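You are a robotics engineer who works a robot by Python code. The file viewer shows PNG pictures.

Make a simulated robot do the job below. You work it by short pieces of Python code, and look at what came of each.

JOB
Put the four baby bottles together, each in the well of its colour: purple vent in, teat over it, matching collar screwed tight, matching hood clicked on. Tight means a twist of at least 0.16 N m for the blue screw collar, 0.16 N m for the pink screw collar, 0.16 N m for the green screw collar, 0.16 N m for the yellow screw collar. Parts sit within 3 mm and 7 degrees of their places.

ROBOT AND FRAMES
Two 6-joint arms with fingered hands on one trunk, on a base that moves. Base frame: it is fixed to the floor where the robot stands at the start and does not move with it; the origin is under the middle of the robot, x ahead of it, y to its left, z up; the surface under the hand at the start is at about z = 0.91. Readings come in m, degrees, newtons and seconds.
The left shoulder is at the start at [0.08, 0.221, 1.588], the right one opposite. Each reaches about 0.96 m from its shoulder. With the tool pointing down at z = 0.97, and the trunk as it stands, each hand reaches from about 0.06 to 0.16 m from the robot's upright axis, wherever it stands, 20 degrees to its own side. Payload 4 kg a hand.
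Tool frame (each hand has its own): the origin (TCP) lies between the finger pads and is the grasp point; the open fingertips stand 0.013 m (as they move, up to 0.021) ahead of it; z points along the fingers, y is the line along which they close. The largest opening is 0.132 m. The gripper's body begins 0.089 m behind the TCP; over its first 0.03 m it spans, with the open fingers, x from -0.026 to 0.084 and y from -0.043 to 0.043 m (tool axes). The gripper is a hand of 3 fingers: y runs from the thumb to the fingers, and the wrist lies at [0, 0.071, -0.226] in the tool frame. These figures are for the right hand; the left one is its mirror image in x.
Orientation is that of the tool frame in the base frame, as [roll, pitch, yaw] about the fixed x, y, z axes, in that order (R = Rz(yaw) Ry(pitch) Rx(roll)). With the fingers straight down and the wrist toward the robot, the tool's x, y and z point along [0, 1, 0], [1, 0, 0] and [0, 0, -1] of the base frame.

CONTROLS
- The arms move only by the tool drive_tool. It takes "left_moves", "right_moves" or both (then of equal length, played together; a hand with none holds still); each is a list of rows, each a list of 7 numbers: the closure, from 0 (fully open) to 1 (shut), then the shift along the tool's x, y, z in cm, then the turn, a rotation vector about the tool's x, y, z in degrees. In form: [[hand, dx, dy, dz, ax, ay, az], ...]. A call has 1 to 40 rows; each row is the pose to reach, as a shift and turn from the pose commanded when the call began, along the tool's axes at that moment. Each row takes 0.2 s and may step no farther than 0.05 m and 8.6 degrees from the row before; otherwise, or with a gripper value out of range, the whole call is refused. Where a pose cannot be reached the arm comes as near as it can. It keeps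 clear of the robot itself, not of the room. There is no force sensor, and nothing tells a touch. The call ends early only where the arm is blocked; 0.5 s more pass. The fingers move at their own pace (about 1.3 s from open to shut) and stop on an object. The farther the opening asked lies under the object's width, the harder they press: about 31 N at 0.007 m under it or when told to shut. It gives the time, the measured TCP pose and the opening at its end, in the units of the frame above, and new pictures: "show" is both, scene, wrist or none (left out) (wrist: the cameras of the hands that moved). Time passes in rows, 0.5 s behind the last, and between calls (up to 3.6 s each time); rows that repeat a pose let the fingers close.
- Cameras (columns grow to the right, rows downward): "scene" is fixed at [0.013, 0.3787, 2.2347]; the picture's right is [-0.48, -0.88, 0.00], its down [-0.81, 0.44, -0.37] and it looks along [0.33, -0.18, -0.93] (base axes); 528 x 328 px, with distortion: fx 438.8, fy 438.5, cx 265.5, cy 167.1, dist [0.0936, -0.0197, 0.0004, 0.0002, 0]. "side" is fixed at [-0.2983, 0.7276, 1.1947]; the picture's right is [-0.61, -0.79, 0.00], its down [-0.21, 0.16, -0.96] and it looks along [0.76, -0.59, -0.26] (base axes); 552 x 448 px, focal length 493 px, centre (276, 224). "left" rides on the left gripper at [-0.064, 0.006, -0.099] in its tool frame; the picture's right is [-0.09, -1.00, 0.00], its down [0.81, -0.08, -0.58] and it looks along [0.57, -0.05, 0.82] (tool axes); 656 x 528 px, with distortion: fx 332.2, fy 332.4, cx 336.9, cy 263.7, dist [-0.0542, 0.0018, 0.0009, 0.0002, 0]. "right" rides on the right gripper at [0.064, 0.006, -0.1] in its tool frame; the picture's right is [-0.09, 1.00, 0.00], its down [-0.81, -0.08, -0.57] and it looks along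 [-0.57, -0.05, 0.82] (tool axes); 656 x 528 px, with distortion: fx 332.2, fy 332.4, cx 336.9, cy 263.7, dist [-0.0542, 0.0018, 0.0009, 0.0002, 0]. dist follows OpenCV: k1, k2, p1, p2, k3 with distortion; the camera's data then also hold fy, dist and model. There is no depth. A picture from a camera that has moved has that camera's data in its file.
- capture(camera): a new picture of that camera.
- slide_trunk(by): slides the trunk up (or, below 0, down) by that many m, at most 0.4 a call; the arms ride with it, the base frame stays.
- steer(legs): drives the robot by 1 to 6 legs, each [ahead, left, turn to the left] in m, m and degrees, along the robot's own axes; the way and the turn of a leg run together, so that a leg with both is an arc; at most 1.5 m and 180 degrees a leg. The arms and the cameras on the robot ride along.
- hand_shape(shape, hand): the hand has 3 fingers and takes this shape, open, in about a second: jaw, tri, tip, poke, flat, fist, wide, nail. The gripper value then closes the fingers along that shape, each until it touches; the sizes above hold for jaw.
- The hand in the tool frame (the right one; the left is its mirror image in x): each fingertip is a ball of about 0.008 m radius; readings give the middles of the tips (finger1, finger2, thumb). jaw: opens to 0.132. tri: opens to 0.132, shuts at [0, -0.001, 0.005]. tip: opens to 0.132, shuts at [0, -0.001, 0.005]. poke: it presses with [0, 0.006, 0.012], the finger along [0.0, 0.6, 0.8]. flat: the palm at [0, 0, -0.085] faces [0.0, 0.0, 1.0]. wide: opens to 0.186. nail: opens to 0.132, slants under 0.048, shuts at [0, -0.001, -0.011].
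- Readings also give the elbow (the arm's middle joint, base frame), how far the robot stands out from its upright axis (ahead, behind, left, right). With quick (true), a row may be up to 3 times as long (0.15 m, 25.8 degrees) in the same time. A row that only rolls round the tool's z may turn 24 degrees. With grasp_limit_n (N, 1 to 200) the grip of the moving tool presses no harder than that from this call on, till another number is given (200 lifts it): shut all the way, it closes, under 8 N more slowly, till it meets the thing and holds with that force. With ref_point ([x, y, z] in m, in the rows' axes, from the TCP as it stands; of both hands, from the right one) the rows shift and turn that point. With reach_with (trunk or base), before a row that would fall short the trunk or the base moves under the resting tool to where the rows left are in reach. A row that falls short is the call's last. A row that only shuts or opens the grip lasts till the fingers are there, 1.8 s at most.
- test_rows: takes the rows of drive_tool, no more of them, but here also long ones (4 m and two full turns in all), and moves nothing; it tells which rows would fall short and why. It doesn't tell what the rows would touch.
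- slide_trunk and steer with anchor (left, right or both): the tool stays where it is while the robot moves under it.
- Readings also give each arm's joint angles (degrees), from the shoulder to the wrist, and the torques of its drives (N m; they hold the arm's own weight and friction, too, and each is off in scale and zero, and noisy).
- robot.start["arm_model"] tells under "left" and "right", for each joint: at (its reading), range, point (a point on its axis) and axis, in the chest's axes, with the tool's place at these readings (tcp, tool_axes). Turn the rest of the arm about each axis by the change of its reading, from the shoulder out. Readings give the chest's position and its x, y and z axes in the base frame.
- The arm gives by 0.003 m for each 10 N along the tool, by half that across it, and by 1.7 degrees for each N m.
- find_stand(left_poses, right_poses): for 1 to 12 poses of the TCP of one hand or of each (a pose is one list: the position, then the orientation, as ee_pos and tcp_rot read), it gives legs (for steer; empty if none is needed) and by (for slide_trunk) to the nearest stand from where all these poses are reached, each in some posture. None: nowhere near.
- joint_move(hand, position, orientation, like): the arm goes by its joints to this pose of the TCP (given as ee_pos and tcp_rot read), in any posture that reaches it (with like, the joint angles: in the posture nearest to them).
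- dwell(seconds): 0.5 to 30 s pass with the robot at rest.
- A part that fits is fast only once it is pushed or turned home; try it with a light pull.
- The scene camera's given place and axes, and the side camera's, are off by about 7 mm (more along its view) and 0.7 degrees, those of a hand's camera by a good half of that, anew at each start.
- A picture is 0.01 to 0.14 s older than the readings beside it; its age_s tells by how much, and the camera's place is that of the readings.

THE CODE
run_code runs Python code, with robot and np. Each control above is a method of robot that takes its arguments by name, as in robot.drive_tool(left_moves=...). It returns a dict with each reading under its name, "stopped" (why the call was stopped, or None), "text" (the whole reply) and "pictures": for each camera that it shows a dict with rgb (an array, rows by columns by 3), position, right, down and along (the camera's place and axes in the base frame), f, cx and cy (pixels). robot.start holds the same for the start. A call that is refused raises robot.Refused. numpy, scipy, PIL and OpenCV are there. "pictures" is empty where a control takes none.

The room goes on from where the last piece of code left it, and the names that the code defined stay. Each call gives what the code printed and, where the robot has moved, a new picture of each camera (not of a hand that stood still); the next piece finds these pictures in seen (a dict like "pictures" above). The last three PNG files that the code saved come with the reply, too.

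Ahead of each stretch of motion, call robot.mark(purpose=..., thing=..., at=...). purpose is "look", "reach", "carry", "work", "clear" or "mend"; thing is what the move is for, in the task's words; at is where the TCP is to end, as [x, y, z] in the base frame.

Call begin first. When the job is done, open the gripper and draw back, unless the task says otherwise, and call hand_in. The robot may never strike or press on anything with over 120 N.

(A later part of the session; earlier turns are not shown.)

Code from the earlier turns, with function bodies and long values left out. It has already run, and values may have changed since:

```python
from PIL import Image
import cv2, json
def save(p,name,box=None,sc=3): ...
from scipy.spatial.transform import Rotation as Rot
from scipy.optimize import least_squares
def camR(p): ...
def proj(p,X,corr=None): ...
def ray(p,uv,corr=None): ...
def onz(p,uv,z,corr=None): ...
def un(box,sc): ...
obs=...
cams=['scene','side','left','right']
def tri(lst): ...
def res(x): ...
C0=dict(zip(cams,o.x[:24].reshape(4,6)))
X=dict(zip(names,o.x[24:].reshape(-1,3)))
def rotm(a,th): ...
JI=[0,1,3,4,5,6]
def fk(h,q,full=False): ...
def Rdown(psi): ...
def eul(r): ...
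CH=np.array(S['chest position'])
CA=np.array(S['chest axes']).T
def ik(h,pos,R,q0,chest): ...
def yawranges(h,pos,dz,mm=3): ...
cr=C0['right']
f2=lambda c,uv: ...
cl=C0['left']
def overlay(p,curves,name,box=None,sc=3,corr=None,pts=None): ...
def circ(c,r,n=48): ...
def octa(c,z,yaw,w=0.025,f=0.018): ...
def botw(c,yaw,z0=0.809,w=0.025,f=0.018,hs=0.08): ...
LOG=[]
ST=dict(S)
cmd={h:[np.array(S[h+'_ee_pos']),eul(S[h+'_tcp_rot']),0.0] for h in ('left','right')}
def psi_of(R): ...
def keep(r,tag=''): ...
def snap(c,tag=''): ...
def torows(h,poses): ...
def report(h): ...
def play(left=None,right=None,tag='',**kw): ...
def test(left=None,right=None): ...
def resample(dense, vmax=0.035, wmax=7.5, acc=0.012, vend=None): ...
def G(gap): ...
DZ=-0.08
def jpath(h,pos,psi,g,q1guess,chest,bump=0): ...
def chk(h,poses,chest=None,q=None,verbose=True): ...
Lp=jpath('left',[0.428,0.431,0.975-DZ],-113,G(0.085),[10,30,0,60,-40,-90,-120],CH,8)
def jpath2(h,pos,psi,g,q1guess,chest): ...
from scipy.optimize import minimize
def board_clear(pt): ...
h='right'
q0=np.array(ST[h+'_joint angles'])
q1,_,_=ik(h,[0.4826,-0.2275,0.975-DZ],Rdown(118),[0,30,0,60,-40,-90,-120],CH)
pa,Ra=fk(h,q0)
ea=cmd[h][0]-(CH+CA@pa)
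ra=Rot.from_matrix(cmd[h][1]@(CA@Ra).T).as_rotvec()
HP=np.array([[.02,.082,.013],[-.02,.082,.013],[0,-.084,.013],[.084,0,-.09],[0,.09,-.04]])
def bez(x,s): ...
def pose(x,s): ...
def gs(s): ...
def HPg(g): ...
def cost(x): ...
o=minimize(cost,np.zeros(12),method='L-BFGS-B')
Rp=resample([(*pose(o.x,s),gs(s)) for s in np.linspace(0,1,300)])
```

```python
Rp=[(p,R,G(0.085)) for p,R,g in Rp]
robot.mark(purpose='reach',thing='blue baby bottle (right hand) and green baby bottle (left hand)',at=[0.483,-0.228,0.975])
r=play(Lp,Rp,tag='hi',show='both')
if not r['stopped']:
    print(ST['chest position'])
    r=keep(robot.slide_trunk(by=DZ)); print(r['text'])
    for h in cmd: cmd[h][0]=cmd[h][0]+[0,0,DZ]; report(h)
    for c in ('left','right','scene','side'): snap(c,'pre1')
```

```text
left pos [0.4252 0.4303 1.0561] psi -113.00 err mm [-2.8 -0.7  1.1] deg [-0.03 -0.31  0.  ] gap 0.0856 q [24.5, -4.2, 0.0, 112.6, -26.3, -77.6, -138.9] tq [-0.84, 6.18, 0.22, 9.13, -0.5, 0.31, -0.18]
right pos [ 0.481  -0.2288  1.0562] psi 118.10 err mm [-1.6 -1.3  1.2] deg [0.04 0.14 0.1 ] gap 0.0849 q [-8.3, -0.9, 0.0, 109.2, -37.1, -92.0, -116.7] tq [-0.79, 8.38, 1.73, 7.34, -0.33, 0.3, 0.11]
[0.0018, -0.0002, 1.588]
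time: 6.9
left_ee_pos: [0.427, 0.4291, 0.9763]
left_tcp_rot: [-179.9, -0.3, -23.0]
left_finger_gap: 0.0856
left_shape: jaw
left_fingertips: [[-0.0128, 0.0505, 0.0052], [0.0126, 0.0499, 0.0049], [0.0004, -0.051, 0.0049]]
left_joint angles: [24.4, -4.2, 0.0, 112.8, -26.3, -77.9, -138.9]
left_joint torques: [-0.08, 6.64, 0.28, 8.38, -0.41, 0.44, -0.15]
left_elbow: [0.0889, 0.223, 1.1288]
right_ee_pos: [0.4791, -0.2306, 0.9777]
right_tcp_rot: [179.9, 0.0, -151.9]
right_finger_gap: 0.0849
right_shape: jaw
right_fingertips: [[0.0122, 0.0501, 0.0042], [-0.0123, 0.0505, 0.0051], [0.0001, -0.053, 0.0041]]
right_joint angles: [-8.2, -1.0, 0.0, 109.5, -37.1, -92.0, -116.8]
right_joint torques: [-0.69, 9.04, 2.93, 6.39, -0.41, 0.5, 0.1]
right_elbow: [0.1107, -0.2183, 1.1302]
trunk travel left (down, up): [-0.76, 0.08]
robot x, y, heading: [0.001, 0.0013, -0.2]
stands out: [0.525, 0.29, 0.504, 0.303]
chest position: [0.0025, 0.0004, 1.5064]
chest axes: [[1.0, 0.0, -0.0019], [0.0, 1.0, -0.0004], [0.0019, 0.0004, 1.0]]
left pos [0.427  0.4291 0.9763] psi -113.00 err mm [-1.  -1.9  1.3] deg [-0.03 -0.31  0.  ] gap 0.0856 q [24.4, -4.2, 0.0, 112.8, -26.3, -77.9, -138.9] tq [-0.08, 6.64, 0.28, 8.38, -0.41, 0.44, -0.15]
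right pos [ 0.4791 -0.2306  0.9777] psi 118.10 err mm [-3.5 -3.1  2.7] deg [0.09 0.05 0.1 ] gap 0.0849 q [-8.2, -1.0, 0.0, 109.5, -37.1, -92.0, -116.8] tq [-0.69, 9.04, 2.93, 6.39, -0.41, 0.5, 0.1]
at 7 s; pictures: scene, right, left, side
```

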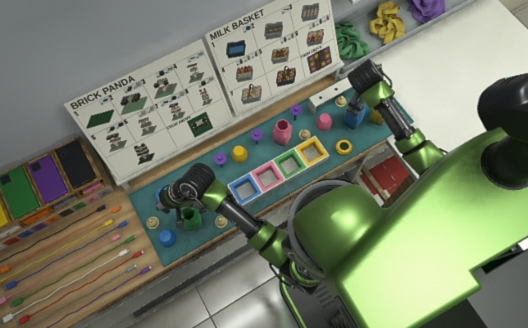

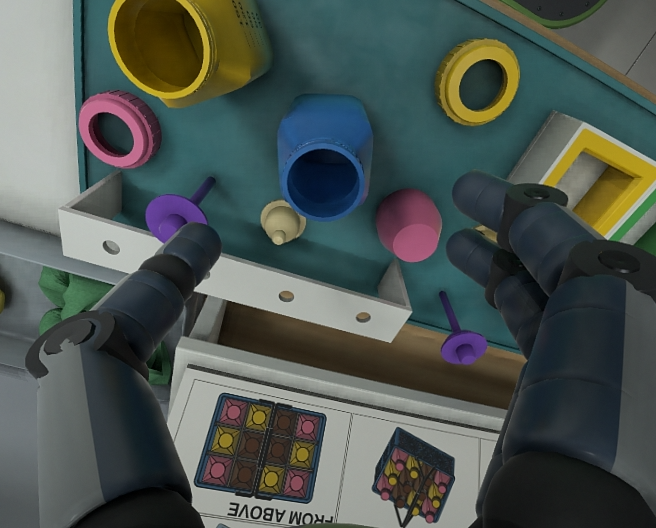

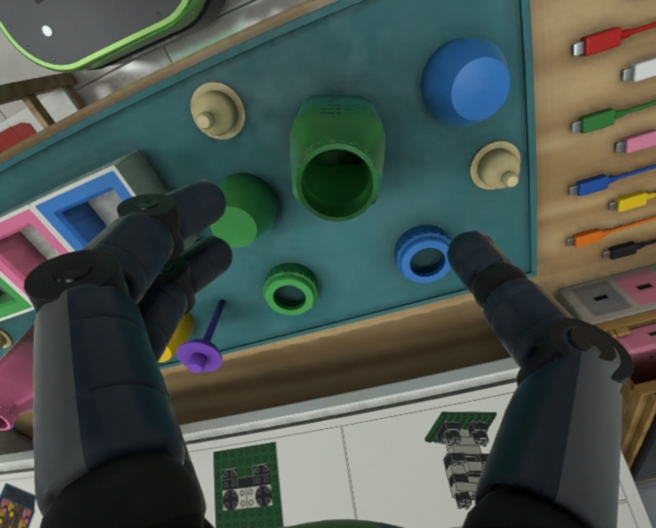

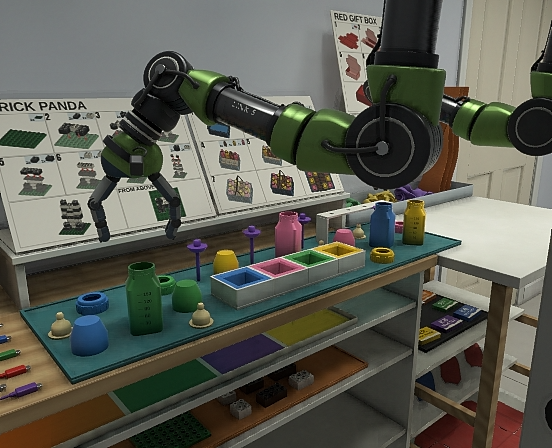

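```python
for p in LOG: print(p['id'],p['cam'],p['tag'],p['age_s'])
save(LOG[-1],'a.png',(70,110,210,260),8)
save(LOG[-3],'b.png',(60,0,400,300),4)
save(LOG[-4],'c.png',(160,20,540,380),3.6)
```

```text
0 scene start 0.053
1 right start 0.037
2 left start 0.017
3 side start 0.119
4 scene hi 0.094
5 right hi 0.045
6 left hi 0.025
7 left pre1 0.019
8 right pre1 0.04
9 scene pre1 0.055
10 side pre1 0.055
at 7 s; pictures: a.png, b.png, c.png
```

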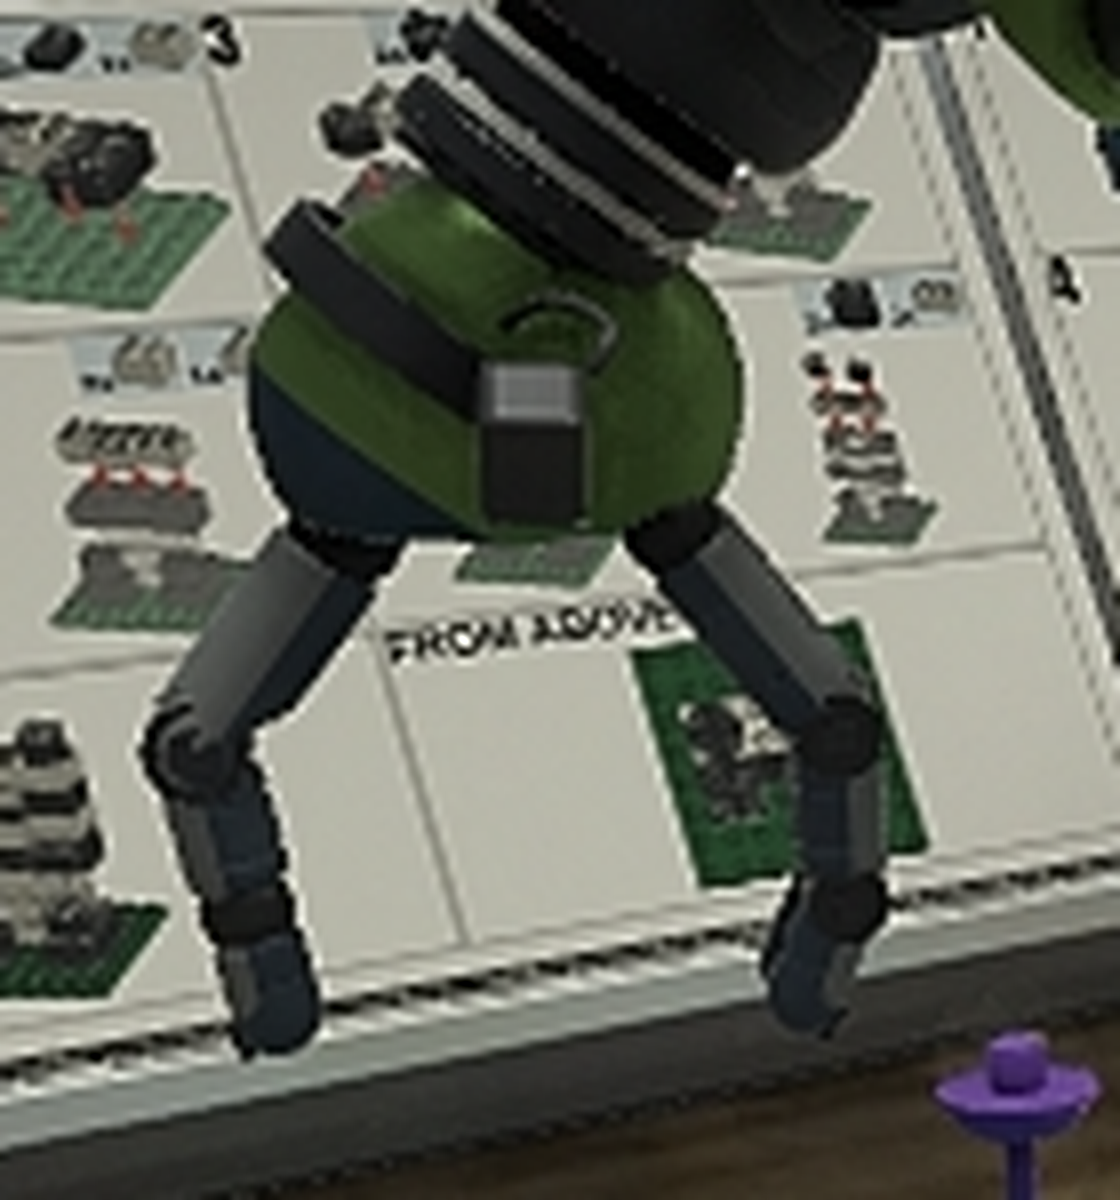

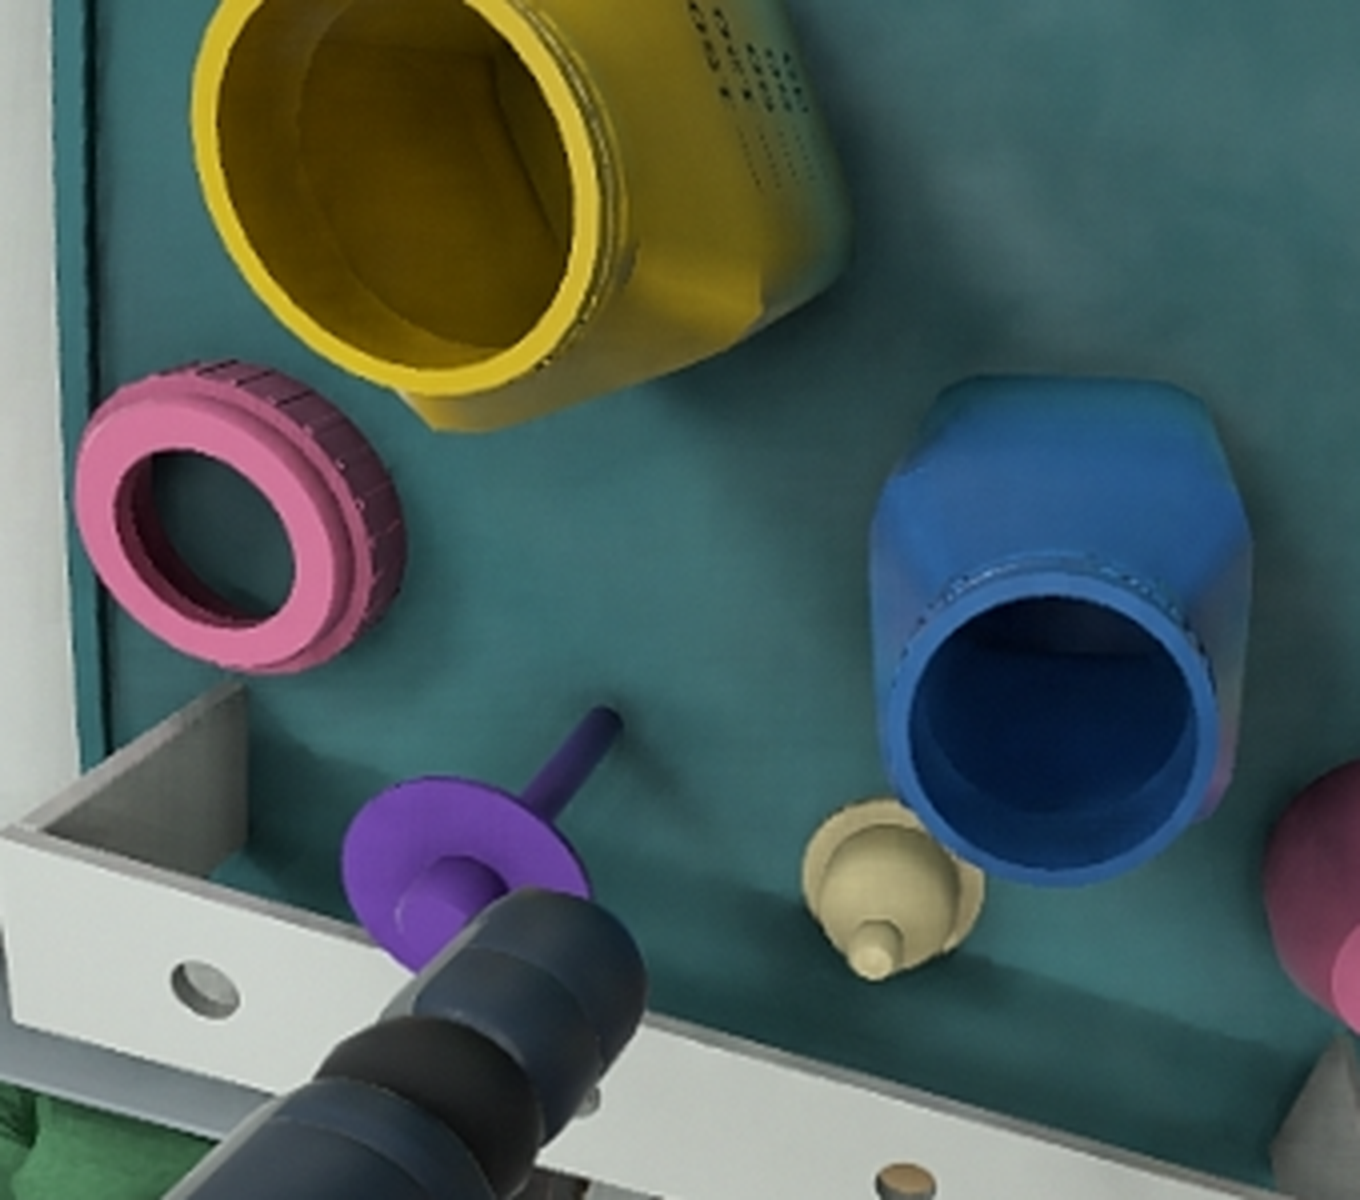

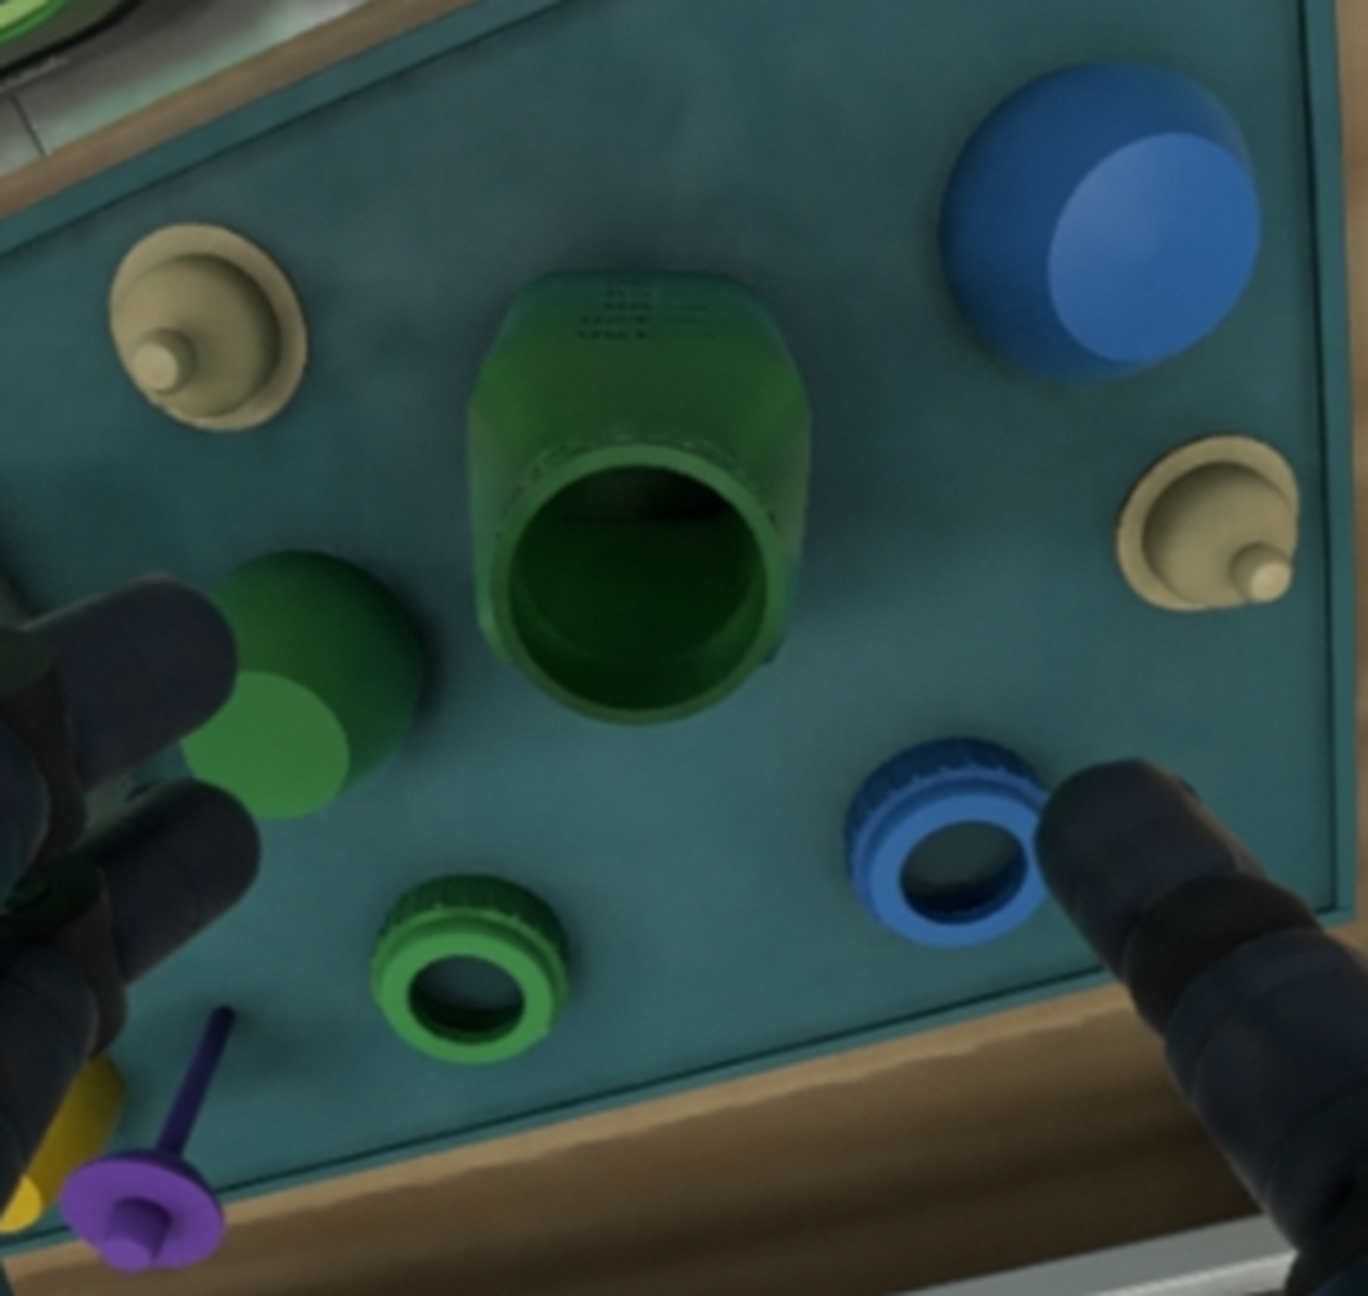

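```python
from scipy.ndimage import map_coordinates, gaussian_filter
b_=un((60,0),4); c_=un((160,20),3.6)
def dia(p,f,pts,z,corr):
    a=onz(p,[f(*u) for u in pts],z,corr)[:,:2]; A=np.c_[2*a,np.ones(len(a))]; s=np.linalg.lstsq(A,(a**2).sum(1),rcond=None)[0]; return s[:2],np.sqrt(s[2]+s[:2]@s[:2])
print('collar out',dia(LOG[8],b_,[(77,490),(160,403),(337,570),(250,665)],.831,cr))
print('collar in',dia(LOG[8],b_,[(117,510),(175,450),(297,565),(232,628)],.831,cr))
print('mouth in',dia(LOG[8],b_,[(908,730),(1055,595),(1197,730),(1055,868)],.917,cr))
print('mouth out',dia(LOG[8],b_,[(888,730),(1055,570),(1219,730),(1055,886)],.917,cr))
print('hood',dia(LOG[7],c_,[(1049,265),(1175,133),(1260,220),(1130,362)],.853,cl))
print('teat',dia(LOG[7],c_,[(110,305),(190,223),(307,345),(222,430)],.811,cl))
print('teat dome',dia(LOG[7],c_,[(135,285),(190,254),(280,340),(215,415)],.813,cl))
print('hole',dia(LOG[8],b_,[(170,982),(200,959),(240,997),(212,1019)],.88,cr))
```

```text
collar out (array([ 0.5386, -0.3831]), np.float64(0.023466280992550374))
collar in (array([ 0.5389, -0.3831]), np.float64(0.016116987128652633))
mouth in (array([ 0.4833, -0.236 ]), np.float64(0.018205996438573853))
mouth out (array([ 0.4831, -0.2359]), np.float64(0.020937171906362156))
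hood (array([0.4197, 0.5226]), np.float64(0.0177191186074469))
teat (array([0.386 , 0.3496]), np.float64(0.02019727963860899))
teat dome (array([0.3866, 0.3488]), np.float64(0.01570558536210691))
hole (array([ 0.5985, -0.3555]), np.float64(0.006348838528519769))
at 7 s; pictures: none, as the robot has not moved
```

```python
DIM=dict(Z0=0.809,bh=0.108,bri=0.0182,bro=0.0209,ch=0.022,cri=0.016,cro=0.0235,hh=0.044,hr=0.0175,vh=0.076,vr=0.0203,th=0.002,tr=0.0204,rh=0.071,rr=0.0063,wh=0.038)
CIR={'bot':[('bh','bri'),('bh','bro')],'col':[('ch','cri'),('ch','cro')],'hoo':[('hh','hr')],'ven':[('vh','vr')],'tea':[('th','tr')],'hol':[('rh','rr')]}
OBJ={n:X[n][:2].copy() for n in X if n[:3] in CIR}
OBJ['col_p']=np.array([0.5385,-0.376])
for i in range(1,5): OBJ['hole%d'%i]=X['h%d'%i][:2].copy()
CC={c:C0[c].copy() for c in C0}; PC={}
def corr_of(p): return CC[p['cam']]
def pic(p):
    # picture with its own pose noise and the mount error folded in
    R=camR(p); t=np.array(p['position']); c=CC[p['cam']]
    t=t+R@c[:3]; R=R@Rot.from_rotvec(c[3:]).as_matrix()
    if p.get('id') in PC:
        e=PC[p['id']]; o=p[p['cam']+'_pose'][0]; Q=Rot.from_rotvec(e[3:]).as_matrix(); t=o+e[:3]+Q@(t-o); R=Q@R
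    q=dict(p); q.update(position=t,right=R[:,0],down=R[:,1],along=R[:,2]); return q
def fimg(p):
    if '_f' not in p: p['_f']=gaussian_filter(np.sqrt(p['rgb'].astype(float)*255),(0.6,0.6,0))
    return p['_f']
def samp(im,uv):
    sh=uv.shape[:-1]; uv=uv.reshape(-1,2)
    return np.stack([map_coordinates(im[...,k],[uv[:,1],uv[:,0]],order=1,mode='nearest') for k in range(3)],-1).reshape(*sh,3)
def fingermask(p):
    if '_m' not in p:
        m=np.zeros(p['rgb'].shape[:2],np.uint8); h=p['cam']
        if h in ('left','right'):
            o,R=p[h+'_pose']; q=pic({k:v for k,v in p.items() if k!='id'})
            for t in np.array(p[h+'_tips']):
                s=np.sign(t[1]); k1=t+[0,s*0.007,-0.022]; k2=np.array([t[0],s*(0.036+0.52*abs(t[1])),-0.047]); k3=np.array([t[0],s*0.03,-0.09])
                for a,b,r in ((t,k1,0.0095),(k1,k2,0.012),(k2,k3,0.013)):
                    for f in np.linspace(0,1,8):
                        w=o+R@(a+f*(b-a)); d=(w-q['position'])@q['along']
                        if d>0.025:
                            u=proj(q,w)[0]; cv2.circle(m,(int(u[0]),int(u[1])),int(r/d*p['f']*1.08)+1,1,-1)
        p['_m']=m
    return p['_m']
def visible(p,uv):
    H,W=p['rgb'].shape[:2]; ok=(uv[:,0]>3)&(uv[:,0]<W-4)&(uv[:,1]>3)&(uv[:,1]<H-4)
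    m=fingermask(p); i=np.clip(np.round(uv).astype(int),0,[W-1,H-1]); return ok&(m[i[:,1],i[:,0]]==0)
def detect(p,curves,rng=8,fine=2.0,gmin=4,minfrac=0.35,usemask=True):
    # curves: list of closed or open 3D polylines; returns per curve (index, uv, normal)
    q=pic(p); im=fimg(p); U=[];N=[];K=[];I=[]
    for k,c in enumerate(curves):
        if ((c-q['position'])@q['along']<0.03).any(): return None
        u=proj(q,c); t=np.gradient(u,axis=0); t/=np.linalg.norm(t,axis=1,keepdims=True)+1e-9
        U.append(u);N.append(np.c_[-t[:,1],t[:,0]]);K+= [k]*len(u); I+=list(range(len(u)))
    U=np.vstack(U);N=np.vstack(N);K=np.array(K);I=np.array(I)
    vis=lambda u: visible(p,u) if usemask else (u[:,0]>3)&(u[:,1]>3)&(u[:,0]<im.shape[1]-4)&(u[:,1]<im.shape[0]-4)
    v=vis(U)
    if v.mean()<minfrac: return None
    sh=np.zeros(2)
    if rng>0:
        g=np.arange(-rng,rng+.1,1.); D=np.stack(np.meshgrid(g,g),-1).reshape(-1,2)
        A=U[v][None]+D[:,None]; gr=np.linalg.norm(samp(im,A+0.8*N[v])-samp(im,A-0.8*N[v]),axis=-1)
        sh=D[np.argmax(np.sqrt(gr).sum(1))]
    U=U+sh
    for it,w in enumerate((fine,1.2)):
        s=np.arange(-w,w+.01,0.1); A=U[:,None]+s[None,:,None]*N[:,None]
        gr=np.linalg.norm(samp(im,A+0.7*N[:,None])-samp(im,A-0.7*N[:,None]),axis=-1)
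        j=gr.argmax(1); gm=gr.max(1); ok=vis(U)&(gm>gmin)&(j>0)&(j<len(s)-1)
        wt=np.maximum(gr-0.75*gm[:,None],0)*(np.abs(s[None]-s[j][:,None])<1.0); d=(wt*s).sum(1)/(wt.sum(1)+1e-9)
        if ok.sum()<minfrac*len(U)*0.8: return None
        B=np.c_[N,np.eye(len(curves))[K]]; o=least_squares(lambda x:np.r_[(B@x-d)[ok]/0.25,x[2:]/1.5],np.zeros(B.shape[1]),loss='cauchy'); fit=B@o.x
        if it==0: U=U+fit[:,None]*N
    ok&=np.abs(d-fit)<0.6; E=U+d[:,None]*N
    if ok.mean()<minfrac*0.8: return None
    return [(I[ok&(K==k)],E[ok&(K==k)],N[ok&(K==k)]) for k in range(len(curves))]
def curves_of(n,xy=None,dim=None):
    xy=OBJ[n] if xy is None else xy; dim=dim or DIM
    return [circ([xy[0],xy[1],dim['Z0']+dim[a]],dim[b],60)[:-1] for a,b in CIR[n[:3]]]
EDG={}
def findall(ids,names=None,rng=8,skip=()):
    for i in ids:
        for n in (names or OBJ):
            EDG.pop((i,n),None)
            if (i,n) in skip: continue
            d=detect(LOG[i],curves_of(n),rng)
            if d: EDG[(i,n)]=d
def showdet(i,name,box=None,sc=2,extra=[]):
    pts=[e[1] for (j,n),d in EDG.items() if j==i for e in d]
    return overlay(pic(LOG[i]),sum([curves_of(n) for (j,n) in EDG if j==i],[])+extra,name,box,sc,None,np.vstack(pts) if pts else None)
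findall([1,2,5,6,7,8],rng=12)
for nm,ids in (('a.png',(1,2)),('b.png',(5,8)),('c.png',(6,7))):
    Image.fromarray(np.vstack([showdet(i,None,(0,0,656,400),2) for i in ids])).save(nm)
```

```text
at 7 s; pictures: a.png, b.png, c.png
```

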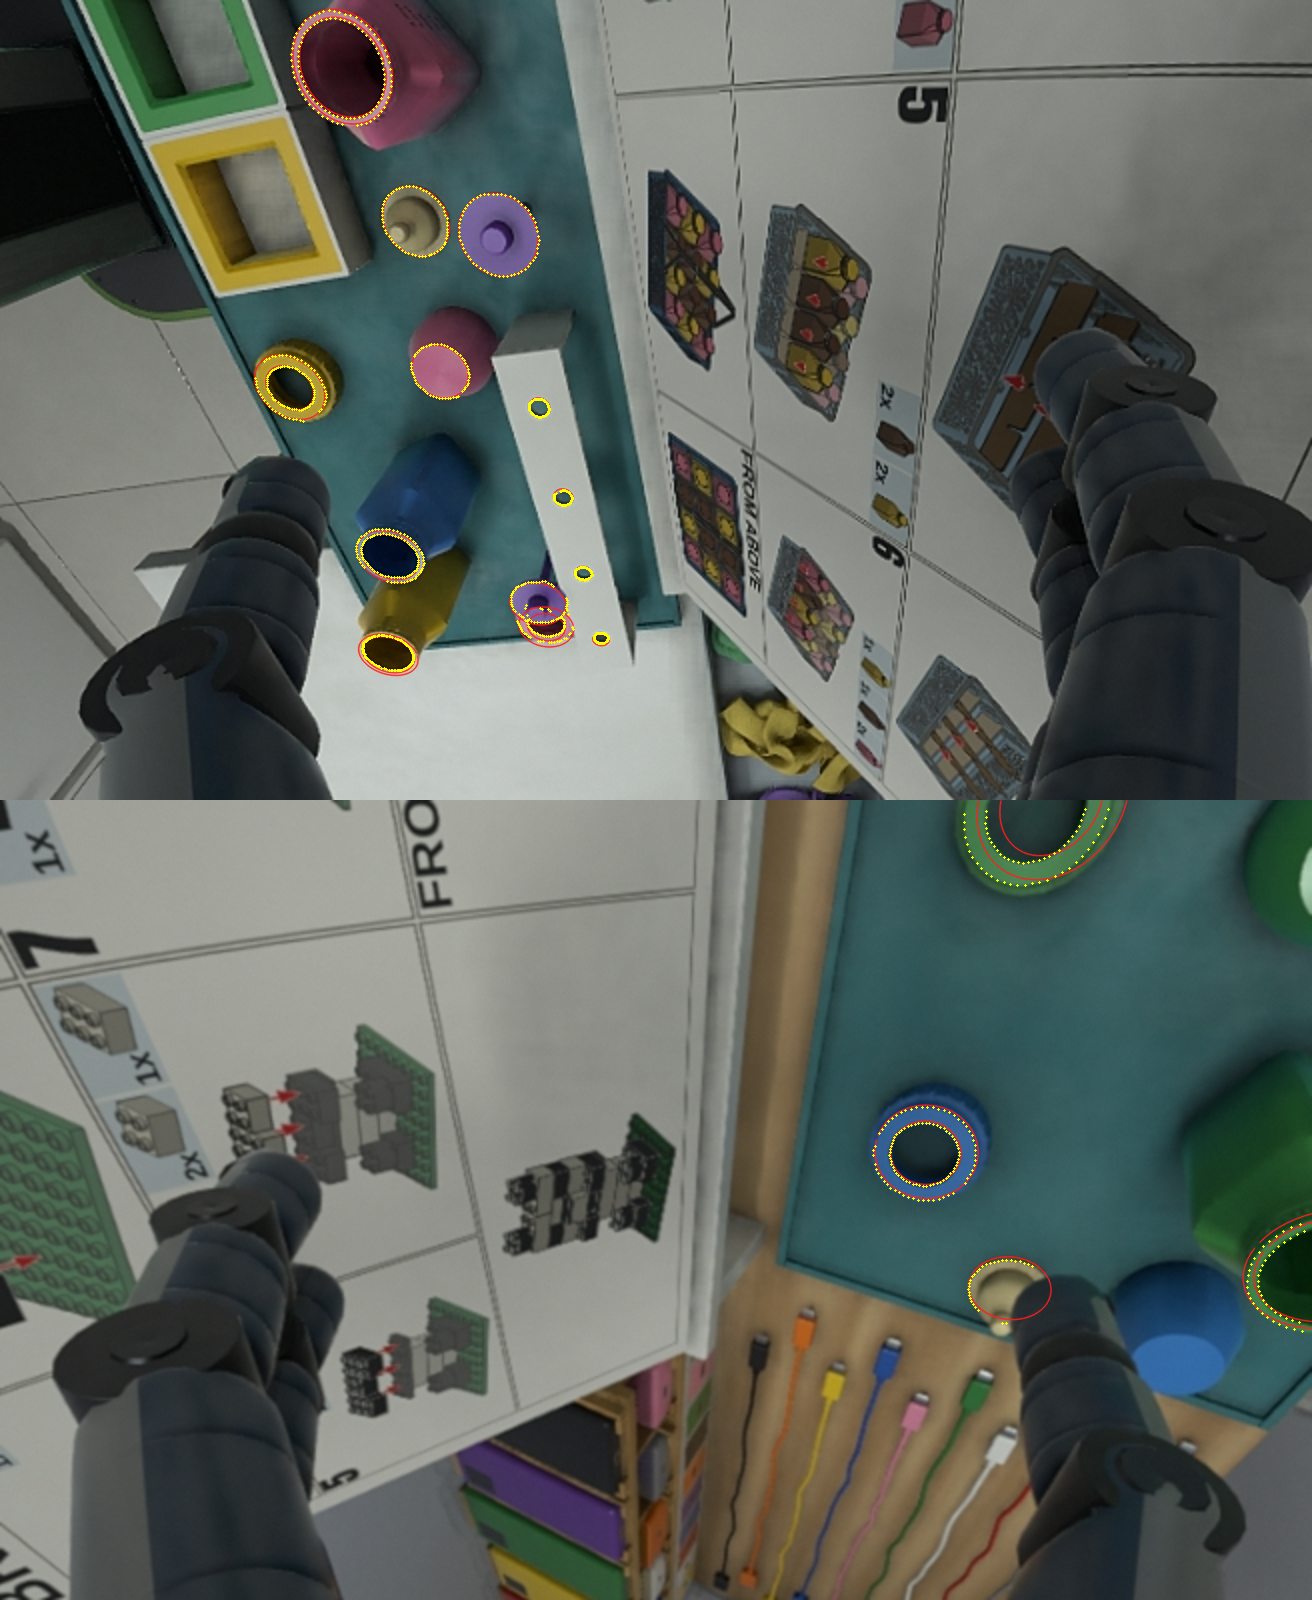

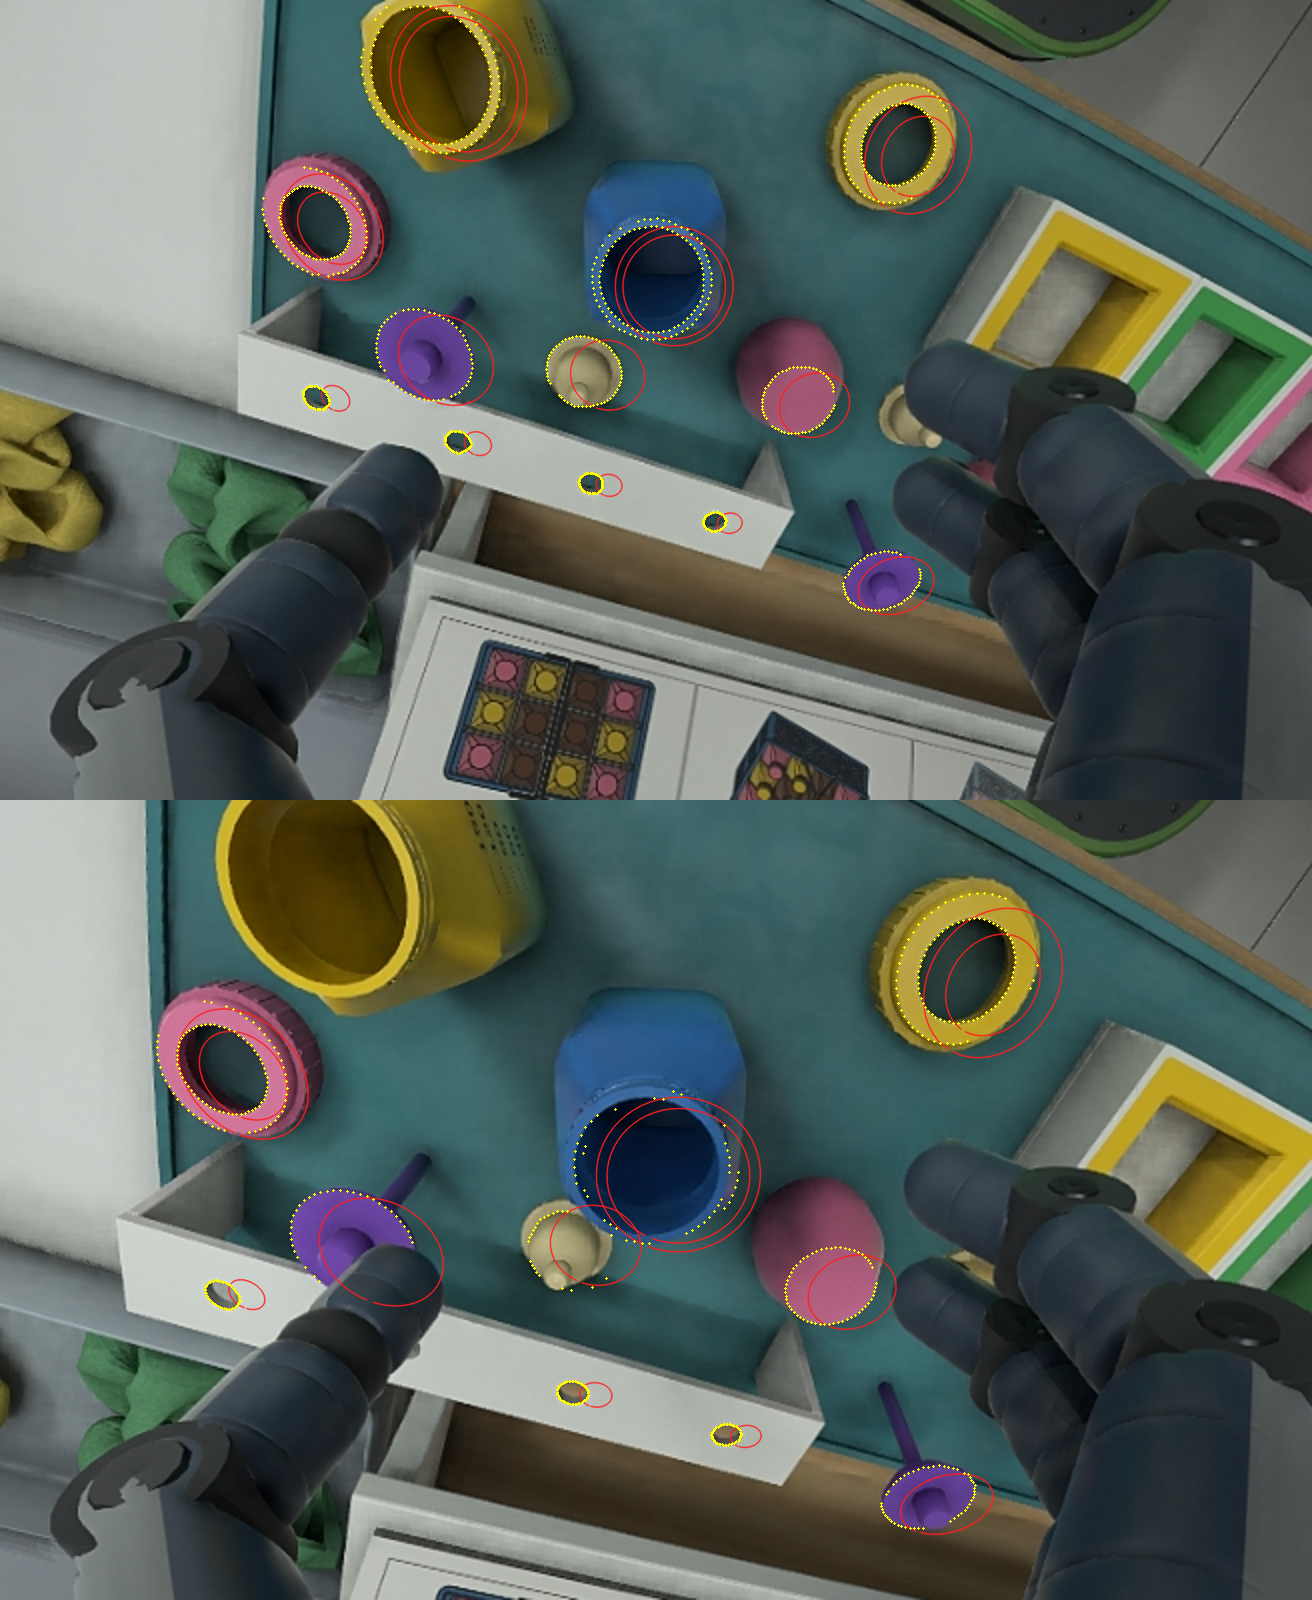

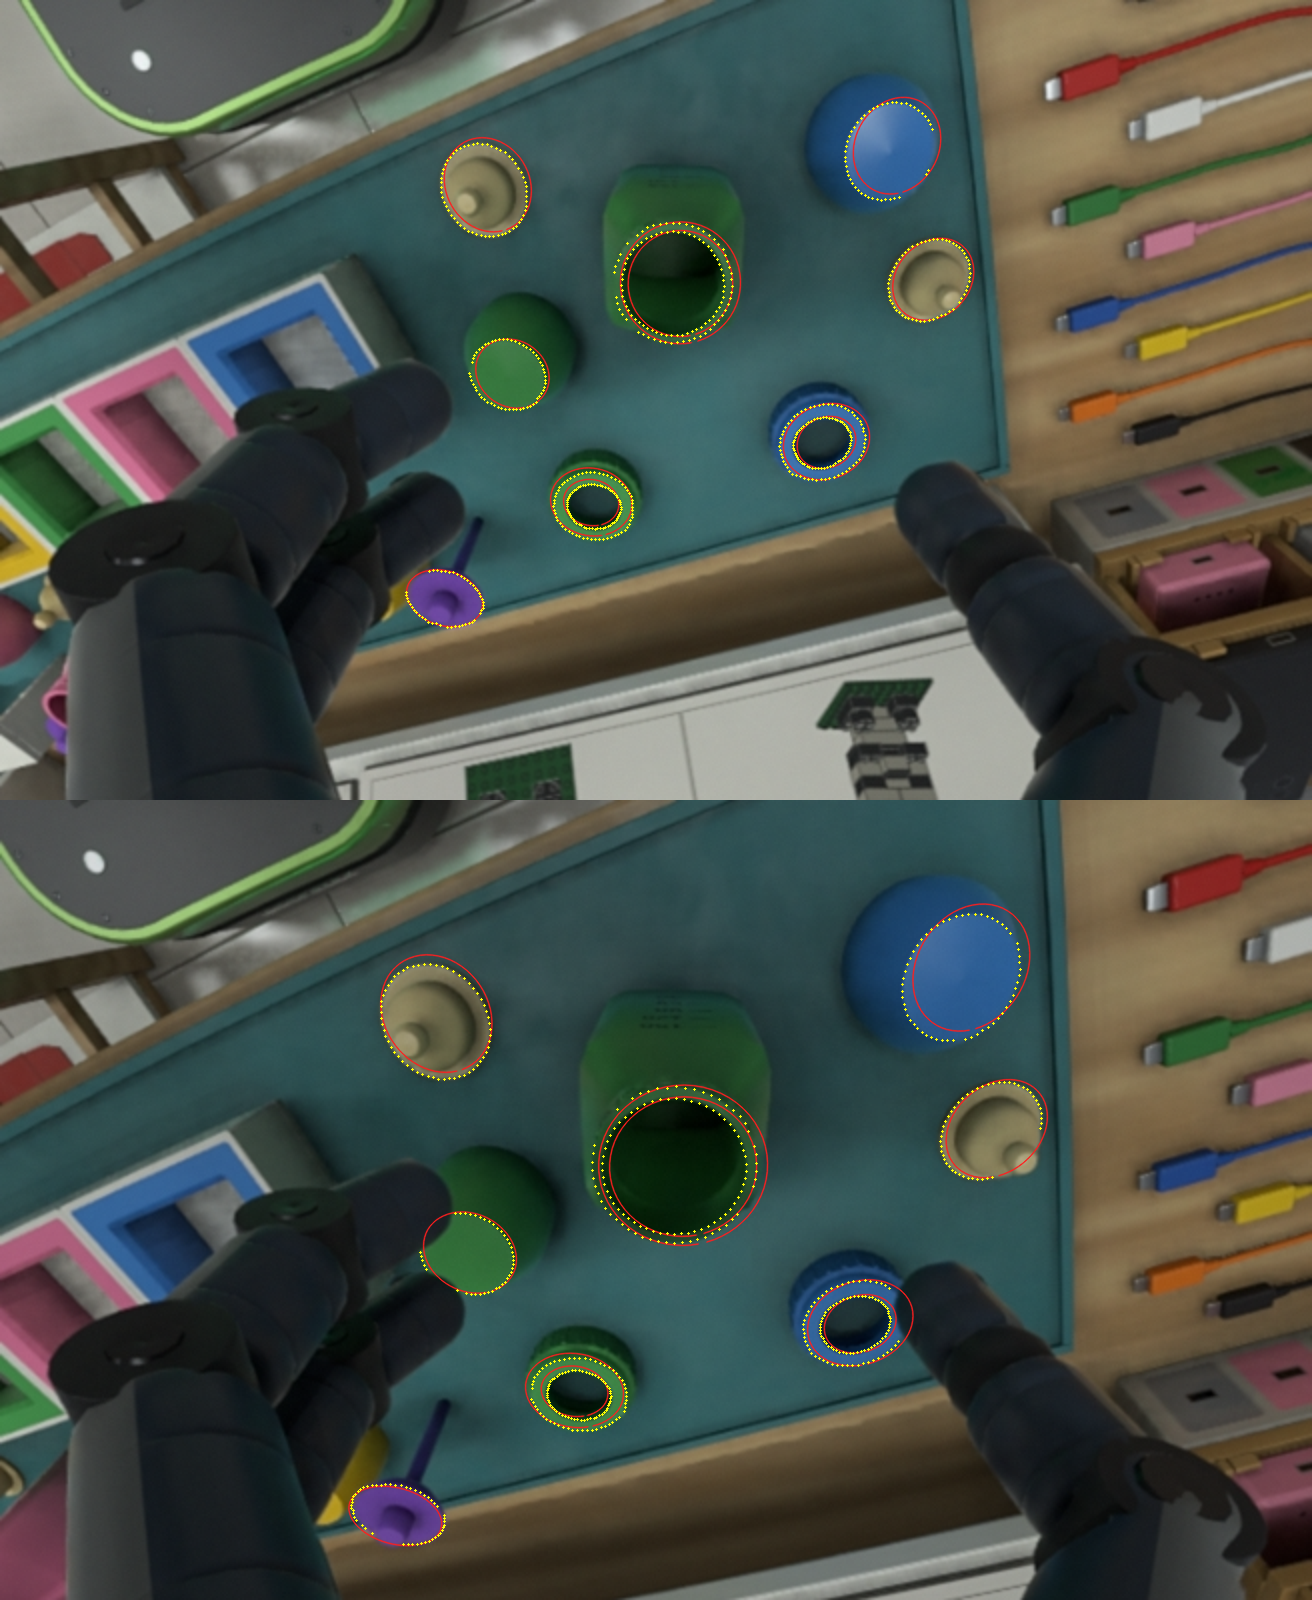

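```python
DIM.update(wx=0.4405,wy=-0.029,wa=0.0316,wp=0.0872,wo=0.0405,wi=0.030)
WELL=['wel_y','wel_g','wel_p','wel_b']
def wellc(n,dim=None):
    d=dim or DIM; k=WELL.index(n); return np.array([d['wx']-k*d['wp']*np.sin(d['wa']),d['wy']+k*d['wp']*np.cos(d['wa'])])
def sq(c,z,a,hw,n=12,fr=0.8):
    R=np.array([[np.cos(a),-np.sin(a)],[np.sin(a),np.cos(a)]]); t=np.linspace(-fr,fr,n)*hw; o=np.ones(n)*hw
    return [np.c_[np.array(c)+np.c_[u,v]@R.T,np.full(n,z)] for u,v in ((o,t),(-t,o),(-o,-t),(t,-o))]
def curves_of(n,xy=None,dim=None):
    dim=dim or DIM
    if n in WELL:
        c=wellc(n,dim); z=dim['Z0']+dim['wh']; return sq(c,z,dim['wa'],dim['wo'])+sq(c,z,dim['wa'],dim['wi'])
    xy=OBJ[n] if xy is None else xy
    return [circ([xy[0],xy[1],dim['Z0']+dim[a]],dim[b],60)[:-1] for a,b in CIR[n[:3]]]
TOPH=dict(bot='bh',col='ch',hoo='hh',ven='vk',tea='tt'); DIM.update(vk=0.086,tt=0.035)
DIM0=dict(DIM)
from scipy.sparse import lil_matrix
def BA(verbose=True,fixdim=()):
    ids=sorted({i for i,n in EDG}); hid=[i for i in ids if LOG[i]['cam'] in('left','right')]
    on=sorted({n for i,n in EDG if n in OBJ}|{n for n in obs if n in OBJ}); dn=list(DIM)
    ix={};x0=[]
    def add(k,v): ix[k]=slice(len(x0),len(x0)+len(v)); x0.extend(v)
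    for c in cams: add(c,CC[c])
    for i in hid: add(i,PC.get(i,np.zeros(6)))
    for n in on: add(n,OBJ[n])
    add('dim',[DIM[k] for k in dn]); x0=np.array(x0)
    def setx(x):
        for c in cams: CC[c]=x[ix[c]].copy()
        for i in hid: PC[i]=x[ix[i]].copy()
        for n in on: OBJ[n]=x[ix[n]].copy()
        DIM.update(zip(dn,x[ix['dim']]))
    def blocks(x):
        setx(x); Q={i:pic(LOG[i]) for i in set(ids)|{0,3}}; B=[]; CV={}
        for (i,n),d in EDG.items():
            if n not in CV: CV[n]=curves_of(n)
            pts=np.vstack([c[e[0]] for c,e in zip(CV[n],d)]); E=np.vstack([e[1] for e in d]); N=np.vstack([e[2] for e in d])
            r=((proj(Q[i],pts)-E)*N).sum(1)/0.9
            B.append((np.sign(r)*np.sqrt(2*0.3*(np.sqrt(r*r+.09)-.3)),[LOG[i]['cam'],'dim']+[k for k in (i,n) if k in ix],(i,n),r*0.9))
        for n in obs:
            if n in OBJ:
                for c,i in (('scene',0),('side',3)):
                    if c in obs[n]:
                        r=(proj(Q[i],[*OBJ[n],DIM['Z0']+DIM[TOPH[n[:3]]]])[0]-obs[n][c]); B.append((r/0.6,[c,n,'dim'],(i,n),r))
        for c,k in zip(cams,[1,1,.55,.55]): B.append((np.r_[CC[c][:3]/(0.006*k),CC[c][3:]/np.radians(.6*k)],[c],None,None))
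        for i in hid: B.append((np.r_[PC[i][:3]/0.001,PC[i][3:]/np.radians(.12)],[i],None,None))
        B.append((np.array([(DIM[k]-DIM0[k])/(1e-5 if k in fixdim else 0.01) for k in dn]),['dim'],None,None))
        return B
    B=blocks(x0); sp=lil_matrix((sum(len(b[0]) for b in B),len(x0)),dtype=int); k=0
    for b in B:
        for key in b[1]: sp[k:k+len(b[0]),ix[key]]=1
        k+=len(b[0])
    from scipy.optimize._numdiff import approx_derivative, group_columns
    sp=sp.tocsr(); gr=group_columns(sp); f=lambda x:np.concatenate([b[0] for b in blocks(x)]); x=x0
    for it in range(7):
        r=f(x); J=approx_derivative(f,x,'2-point',abs_step=1e-7,f0=r,sparsity=(sp,gr)).toarray(); dx=np.linalg.solve(J.T@J,-J.T@r)
        st=1.
        while st>0.1 and (f(x+st*dx)**2).sum()>r@r: st/=2
        x=x+st*dx
        if np.abs(dx).max()<1e-5: break
    B=blocks(x); sd=np.sqrt(np.diag(np.linalg.inv(J.T@J)))
    if verbose:
        for c in cams: print(c,np.round(CC[c][:3]*1e3,1),np.round(np.degrees(CC[c][3:]),2),'sd',np.round(sd[ix[c]][:3]*1e3,1))
        for i in hid: print(i,np.round(PC[i][:3]*1e3,1),np.round(np.degrees(PC[i][3:]),2),end='; ')
        print(); print({k:round(float(v),4) for k,v in DIM.items()}, 'sdZ0',sd[ix['dim']][0])
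        print('bad:',[(b[2],round(float(np.sqrt(np.mean(b[3]**2))),2)) for b in B if b[2] and np.sqrt(np.mean(b[3]**2))>(0.45 if len(b[3])>2 else 1)])
    return B
for k in [(1,'col_p'),(2,'teatA'),(8,'bot_b'),(8,'teatD')]: EDG.pop(k,None)
BA();
SKIP={(1,'col_p'),(2,'teatA')}
findall([1,2,5,6,7,8],list(OBJ)+WELL,rng=4,skip=SKIP); BA();
for n in OBJ: print(n,OBJ[n],[i for i,m in EDG if m==n])
for nm,ids in (('a.png',(1,2)),('b.png',(5,8)),('c.png',(6,7))):
    Image.fromarray(np.vstack([showdet(i,None,(0,0,656,400),2) for i in ids])).save(nm)
```

```text
scene [  0.4   7.5 -11.7] [-1.12 -0.01  0.36] sd [5.2 5.4 3.1]
side [9.1 0.6 2.8] [-0.24 -0.02 -0.2 ] sd [3.5 3.6 2.7]
left [-0.  -0.6 -1.1] [-0.03 -0.09 -0.02] sd [1.1 1.4 1.8]
right [3.8 1.2 3.3] [-0.61  0.13 -0.01] sd [1.1 1.6 1.8]
1 [-0.1  0.   0.6] [-0.11  0.06  0.07]; 2 [ 0.3 -0.2 -0.9] [-0.06  0.03 -0.05]; 5 [-0.  -0.1 -0.7] [-0.02  0.03 -0.04]; 6 [0.3 0.1 0.2] [-0.02 -0.11 -0.02]; 7 [-0.1 -0.3  0.7] [-0.04  0.04  0.04]; 8 [ 0.1  0.7 -0.1] [ 0.05  0.03 -0.02]; 
{'Z0': 0.8072, 'bh': 0.108, 'bri': 0.0182, 'bro': 0.0209, 'ch': 0.0202, 'cri': 0.0161, 'cro': 0.0237, 'hh': 0.0437, 'hr': 0.0181, 'vh': 0.0749, 'vr': 0.0206, 'th': 0.0016, 'tr': 0.0206, 'rh': 0.0735, 'rr': 0.0058, 'wh': 0.038, 'wx': 0.4405, 'wy': -0.029, 'wa': 0.0316, 'wp': 0.0872, 'wo': 0.0405, 'wi': 0.03, 'vk': 0.0861, 'tt': 0.0342} sdZ0 0.003963680191706945
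bad: [((1, 'bot_y'), 1.27), ((5, 'col_y'), 3.21), ((5, 'teatD'), 2.49), ((5, 'hood_p'), 2.8), ((5, 'bot_b'), 4.16), ((5, 'bot_y'), 5.45), ((5, 'vent3'), 2.39), ((5, 'vent4'), 3.39), ((5, 'col_p'), 1.91), ((5, 'hole1'), 2.33), ((5, 'hole2'), 2.43), ((5, 'hole3'), 2.6), ((5, 'hole4'), 2.66), ((8, 'col_y'), 4.83), ((8, 'hood_p'), 3.78), ((8, 'vent3'), 3.05), ((8, 'vent4'), 4.95), ((8, 'col_p'), 2.94), ((8, 'hole1'), 3.18), ((8, 'hole2'), 3.41), ((8, 'hole4'), 3.94), ((3, 'col_g'), 1.12), ((0, 'teatA'), 1.19)]
scene [ -0.    7.5 -10.7] [-1.13 -0.01  0.46] sd [5.2 5.3 3. ]
side [7.3 0.4 3.6] [-0.19  0.08 -0.12] sd [3.4 3.6 2.6]
left [ 0.2 -0.5 -1.5] [-0.11 -0.14  0.07] sd [1.  1.4 1.8]
right [ 2.4 -0.9  2.1] [-0.82  0.03 -0.01] sd [1.  1.5 1.8]
1 [ 0.   0.2 -0.2] [-0.17  0.09  0.11]; 2 [ 0.2 -0.1 -0.9] [-0.05  0.03 -0.07]; 5 [ 0.5 -0.5 -0.4] [ 0.09  0.21 -0.  ]; 6 [0.2 0.1 0.1] [-0.03 -0.11 -0.02]; 7 [-0.2 -0.3  0.9] [-0.04  0.03  0.04]; 8 [-0.4  0.8  0.3] [-0.05 -0.13 -0.11]; 
{'Z0': 0.8084, 'bh': 0.108, 'bri': 0.0181, 'bro': 0.0208, 'ch': 0.0211, 'cri': 0.0161, 'cro': 0.0236, 'hh': 0.0441, 'hr': 0.018, 'vh': 0.0751, 'vr': 0.0205, 'th': 0.0018, 'tr': 0.0205, 'rh': 0.0729, 'rr': 0.0058, 'wh': 0.0372, 'wx': 0.4416, 'wy': -0.0339, 'wa': 0.0362, 'wp': 0.0882, 'wo': 0.0406, 'wi': 0.0305, 'vk': 0.0866, 'tt': 0.0347} sdZ0 0.003826398979875557
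bad: [((1, 'bot_b'), 1.43), ((1, 'bot_y'), 1.25), ((1, 'wel_y'), 0.77), ((1, 'wel_g'), 0.9), ((5, 'bot_y'), 0.73), ((8, 'bot_b'), 3.5), ((8, 'bot_y'), 1.66), ((3, 'col_g'), 1.15), ((0, 'teatA'), 1.16)]
col_b [0.5547 0.4746] [2, 6, 7]
col_g [0.5555 0.3383] [2, 6, 7]
col_y [ 0.4101 -0.1489] [1, 5, 8]
teatA [0.4897 0.546 ] [6, 7]
teatB [0.3826 0.3488] [6, 7]
teatC [ 0.5214 -0.0579] [1, 5]
teatD [ 0.5716 -0.2404] [5, 8]
hood_b [0.4173 0.5246] [6, 7]
hood_g [0.4579 0.335 ] [6, 7]
hood_y [0.5634 0.1858] []
hood_p [ 0.5263 -0.1392] [1, 5, 8]
bot_g [0.4252 0.4296] [2, 6, 7]
bot_p [0.5493 0.0217] [1]
bot_b [ 0.4839 -0.233 ] [1, 5, 8]
bot_y [ 0.4511 -0.3203] [1, 5, 8]
vent1 [0.5549 0.2563] [6, 7]
vent2 [0.5732 0.1089] []
vent3 [ 0.591  -0.0575] [1, 5, 8]
vent4 [ 0.5585 -0.3087] [1, 5, 8]
col_p [ 0.5403 -0.3803] [5, 8]
hole1 [ 0.591  -0.1566] [1, 5, 8]
hole2 [ 0.5934 -0.2216] [1, 5, 8]
hole3 [ 0.5956 -0.2865] [1, 5]
hole4 [ 0.5978 -0.3514] [1, 5, 8]
at 7 s; pictures: a.png, b.png, c.png
```

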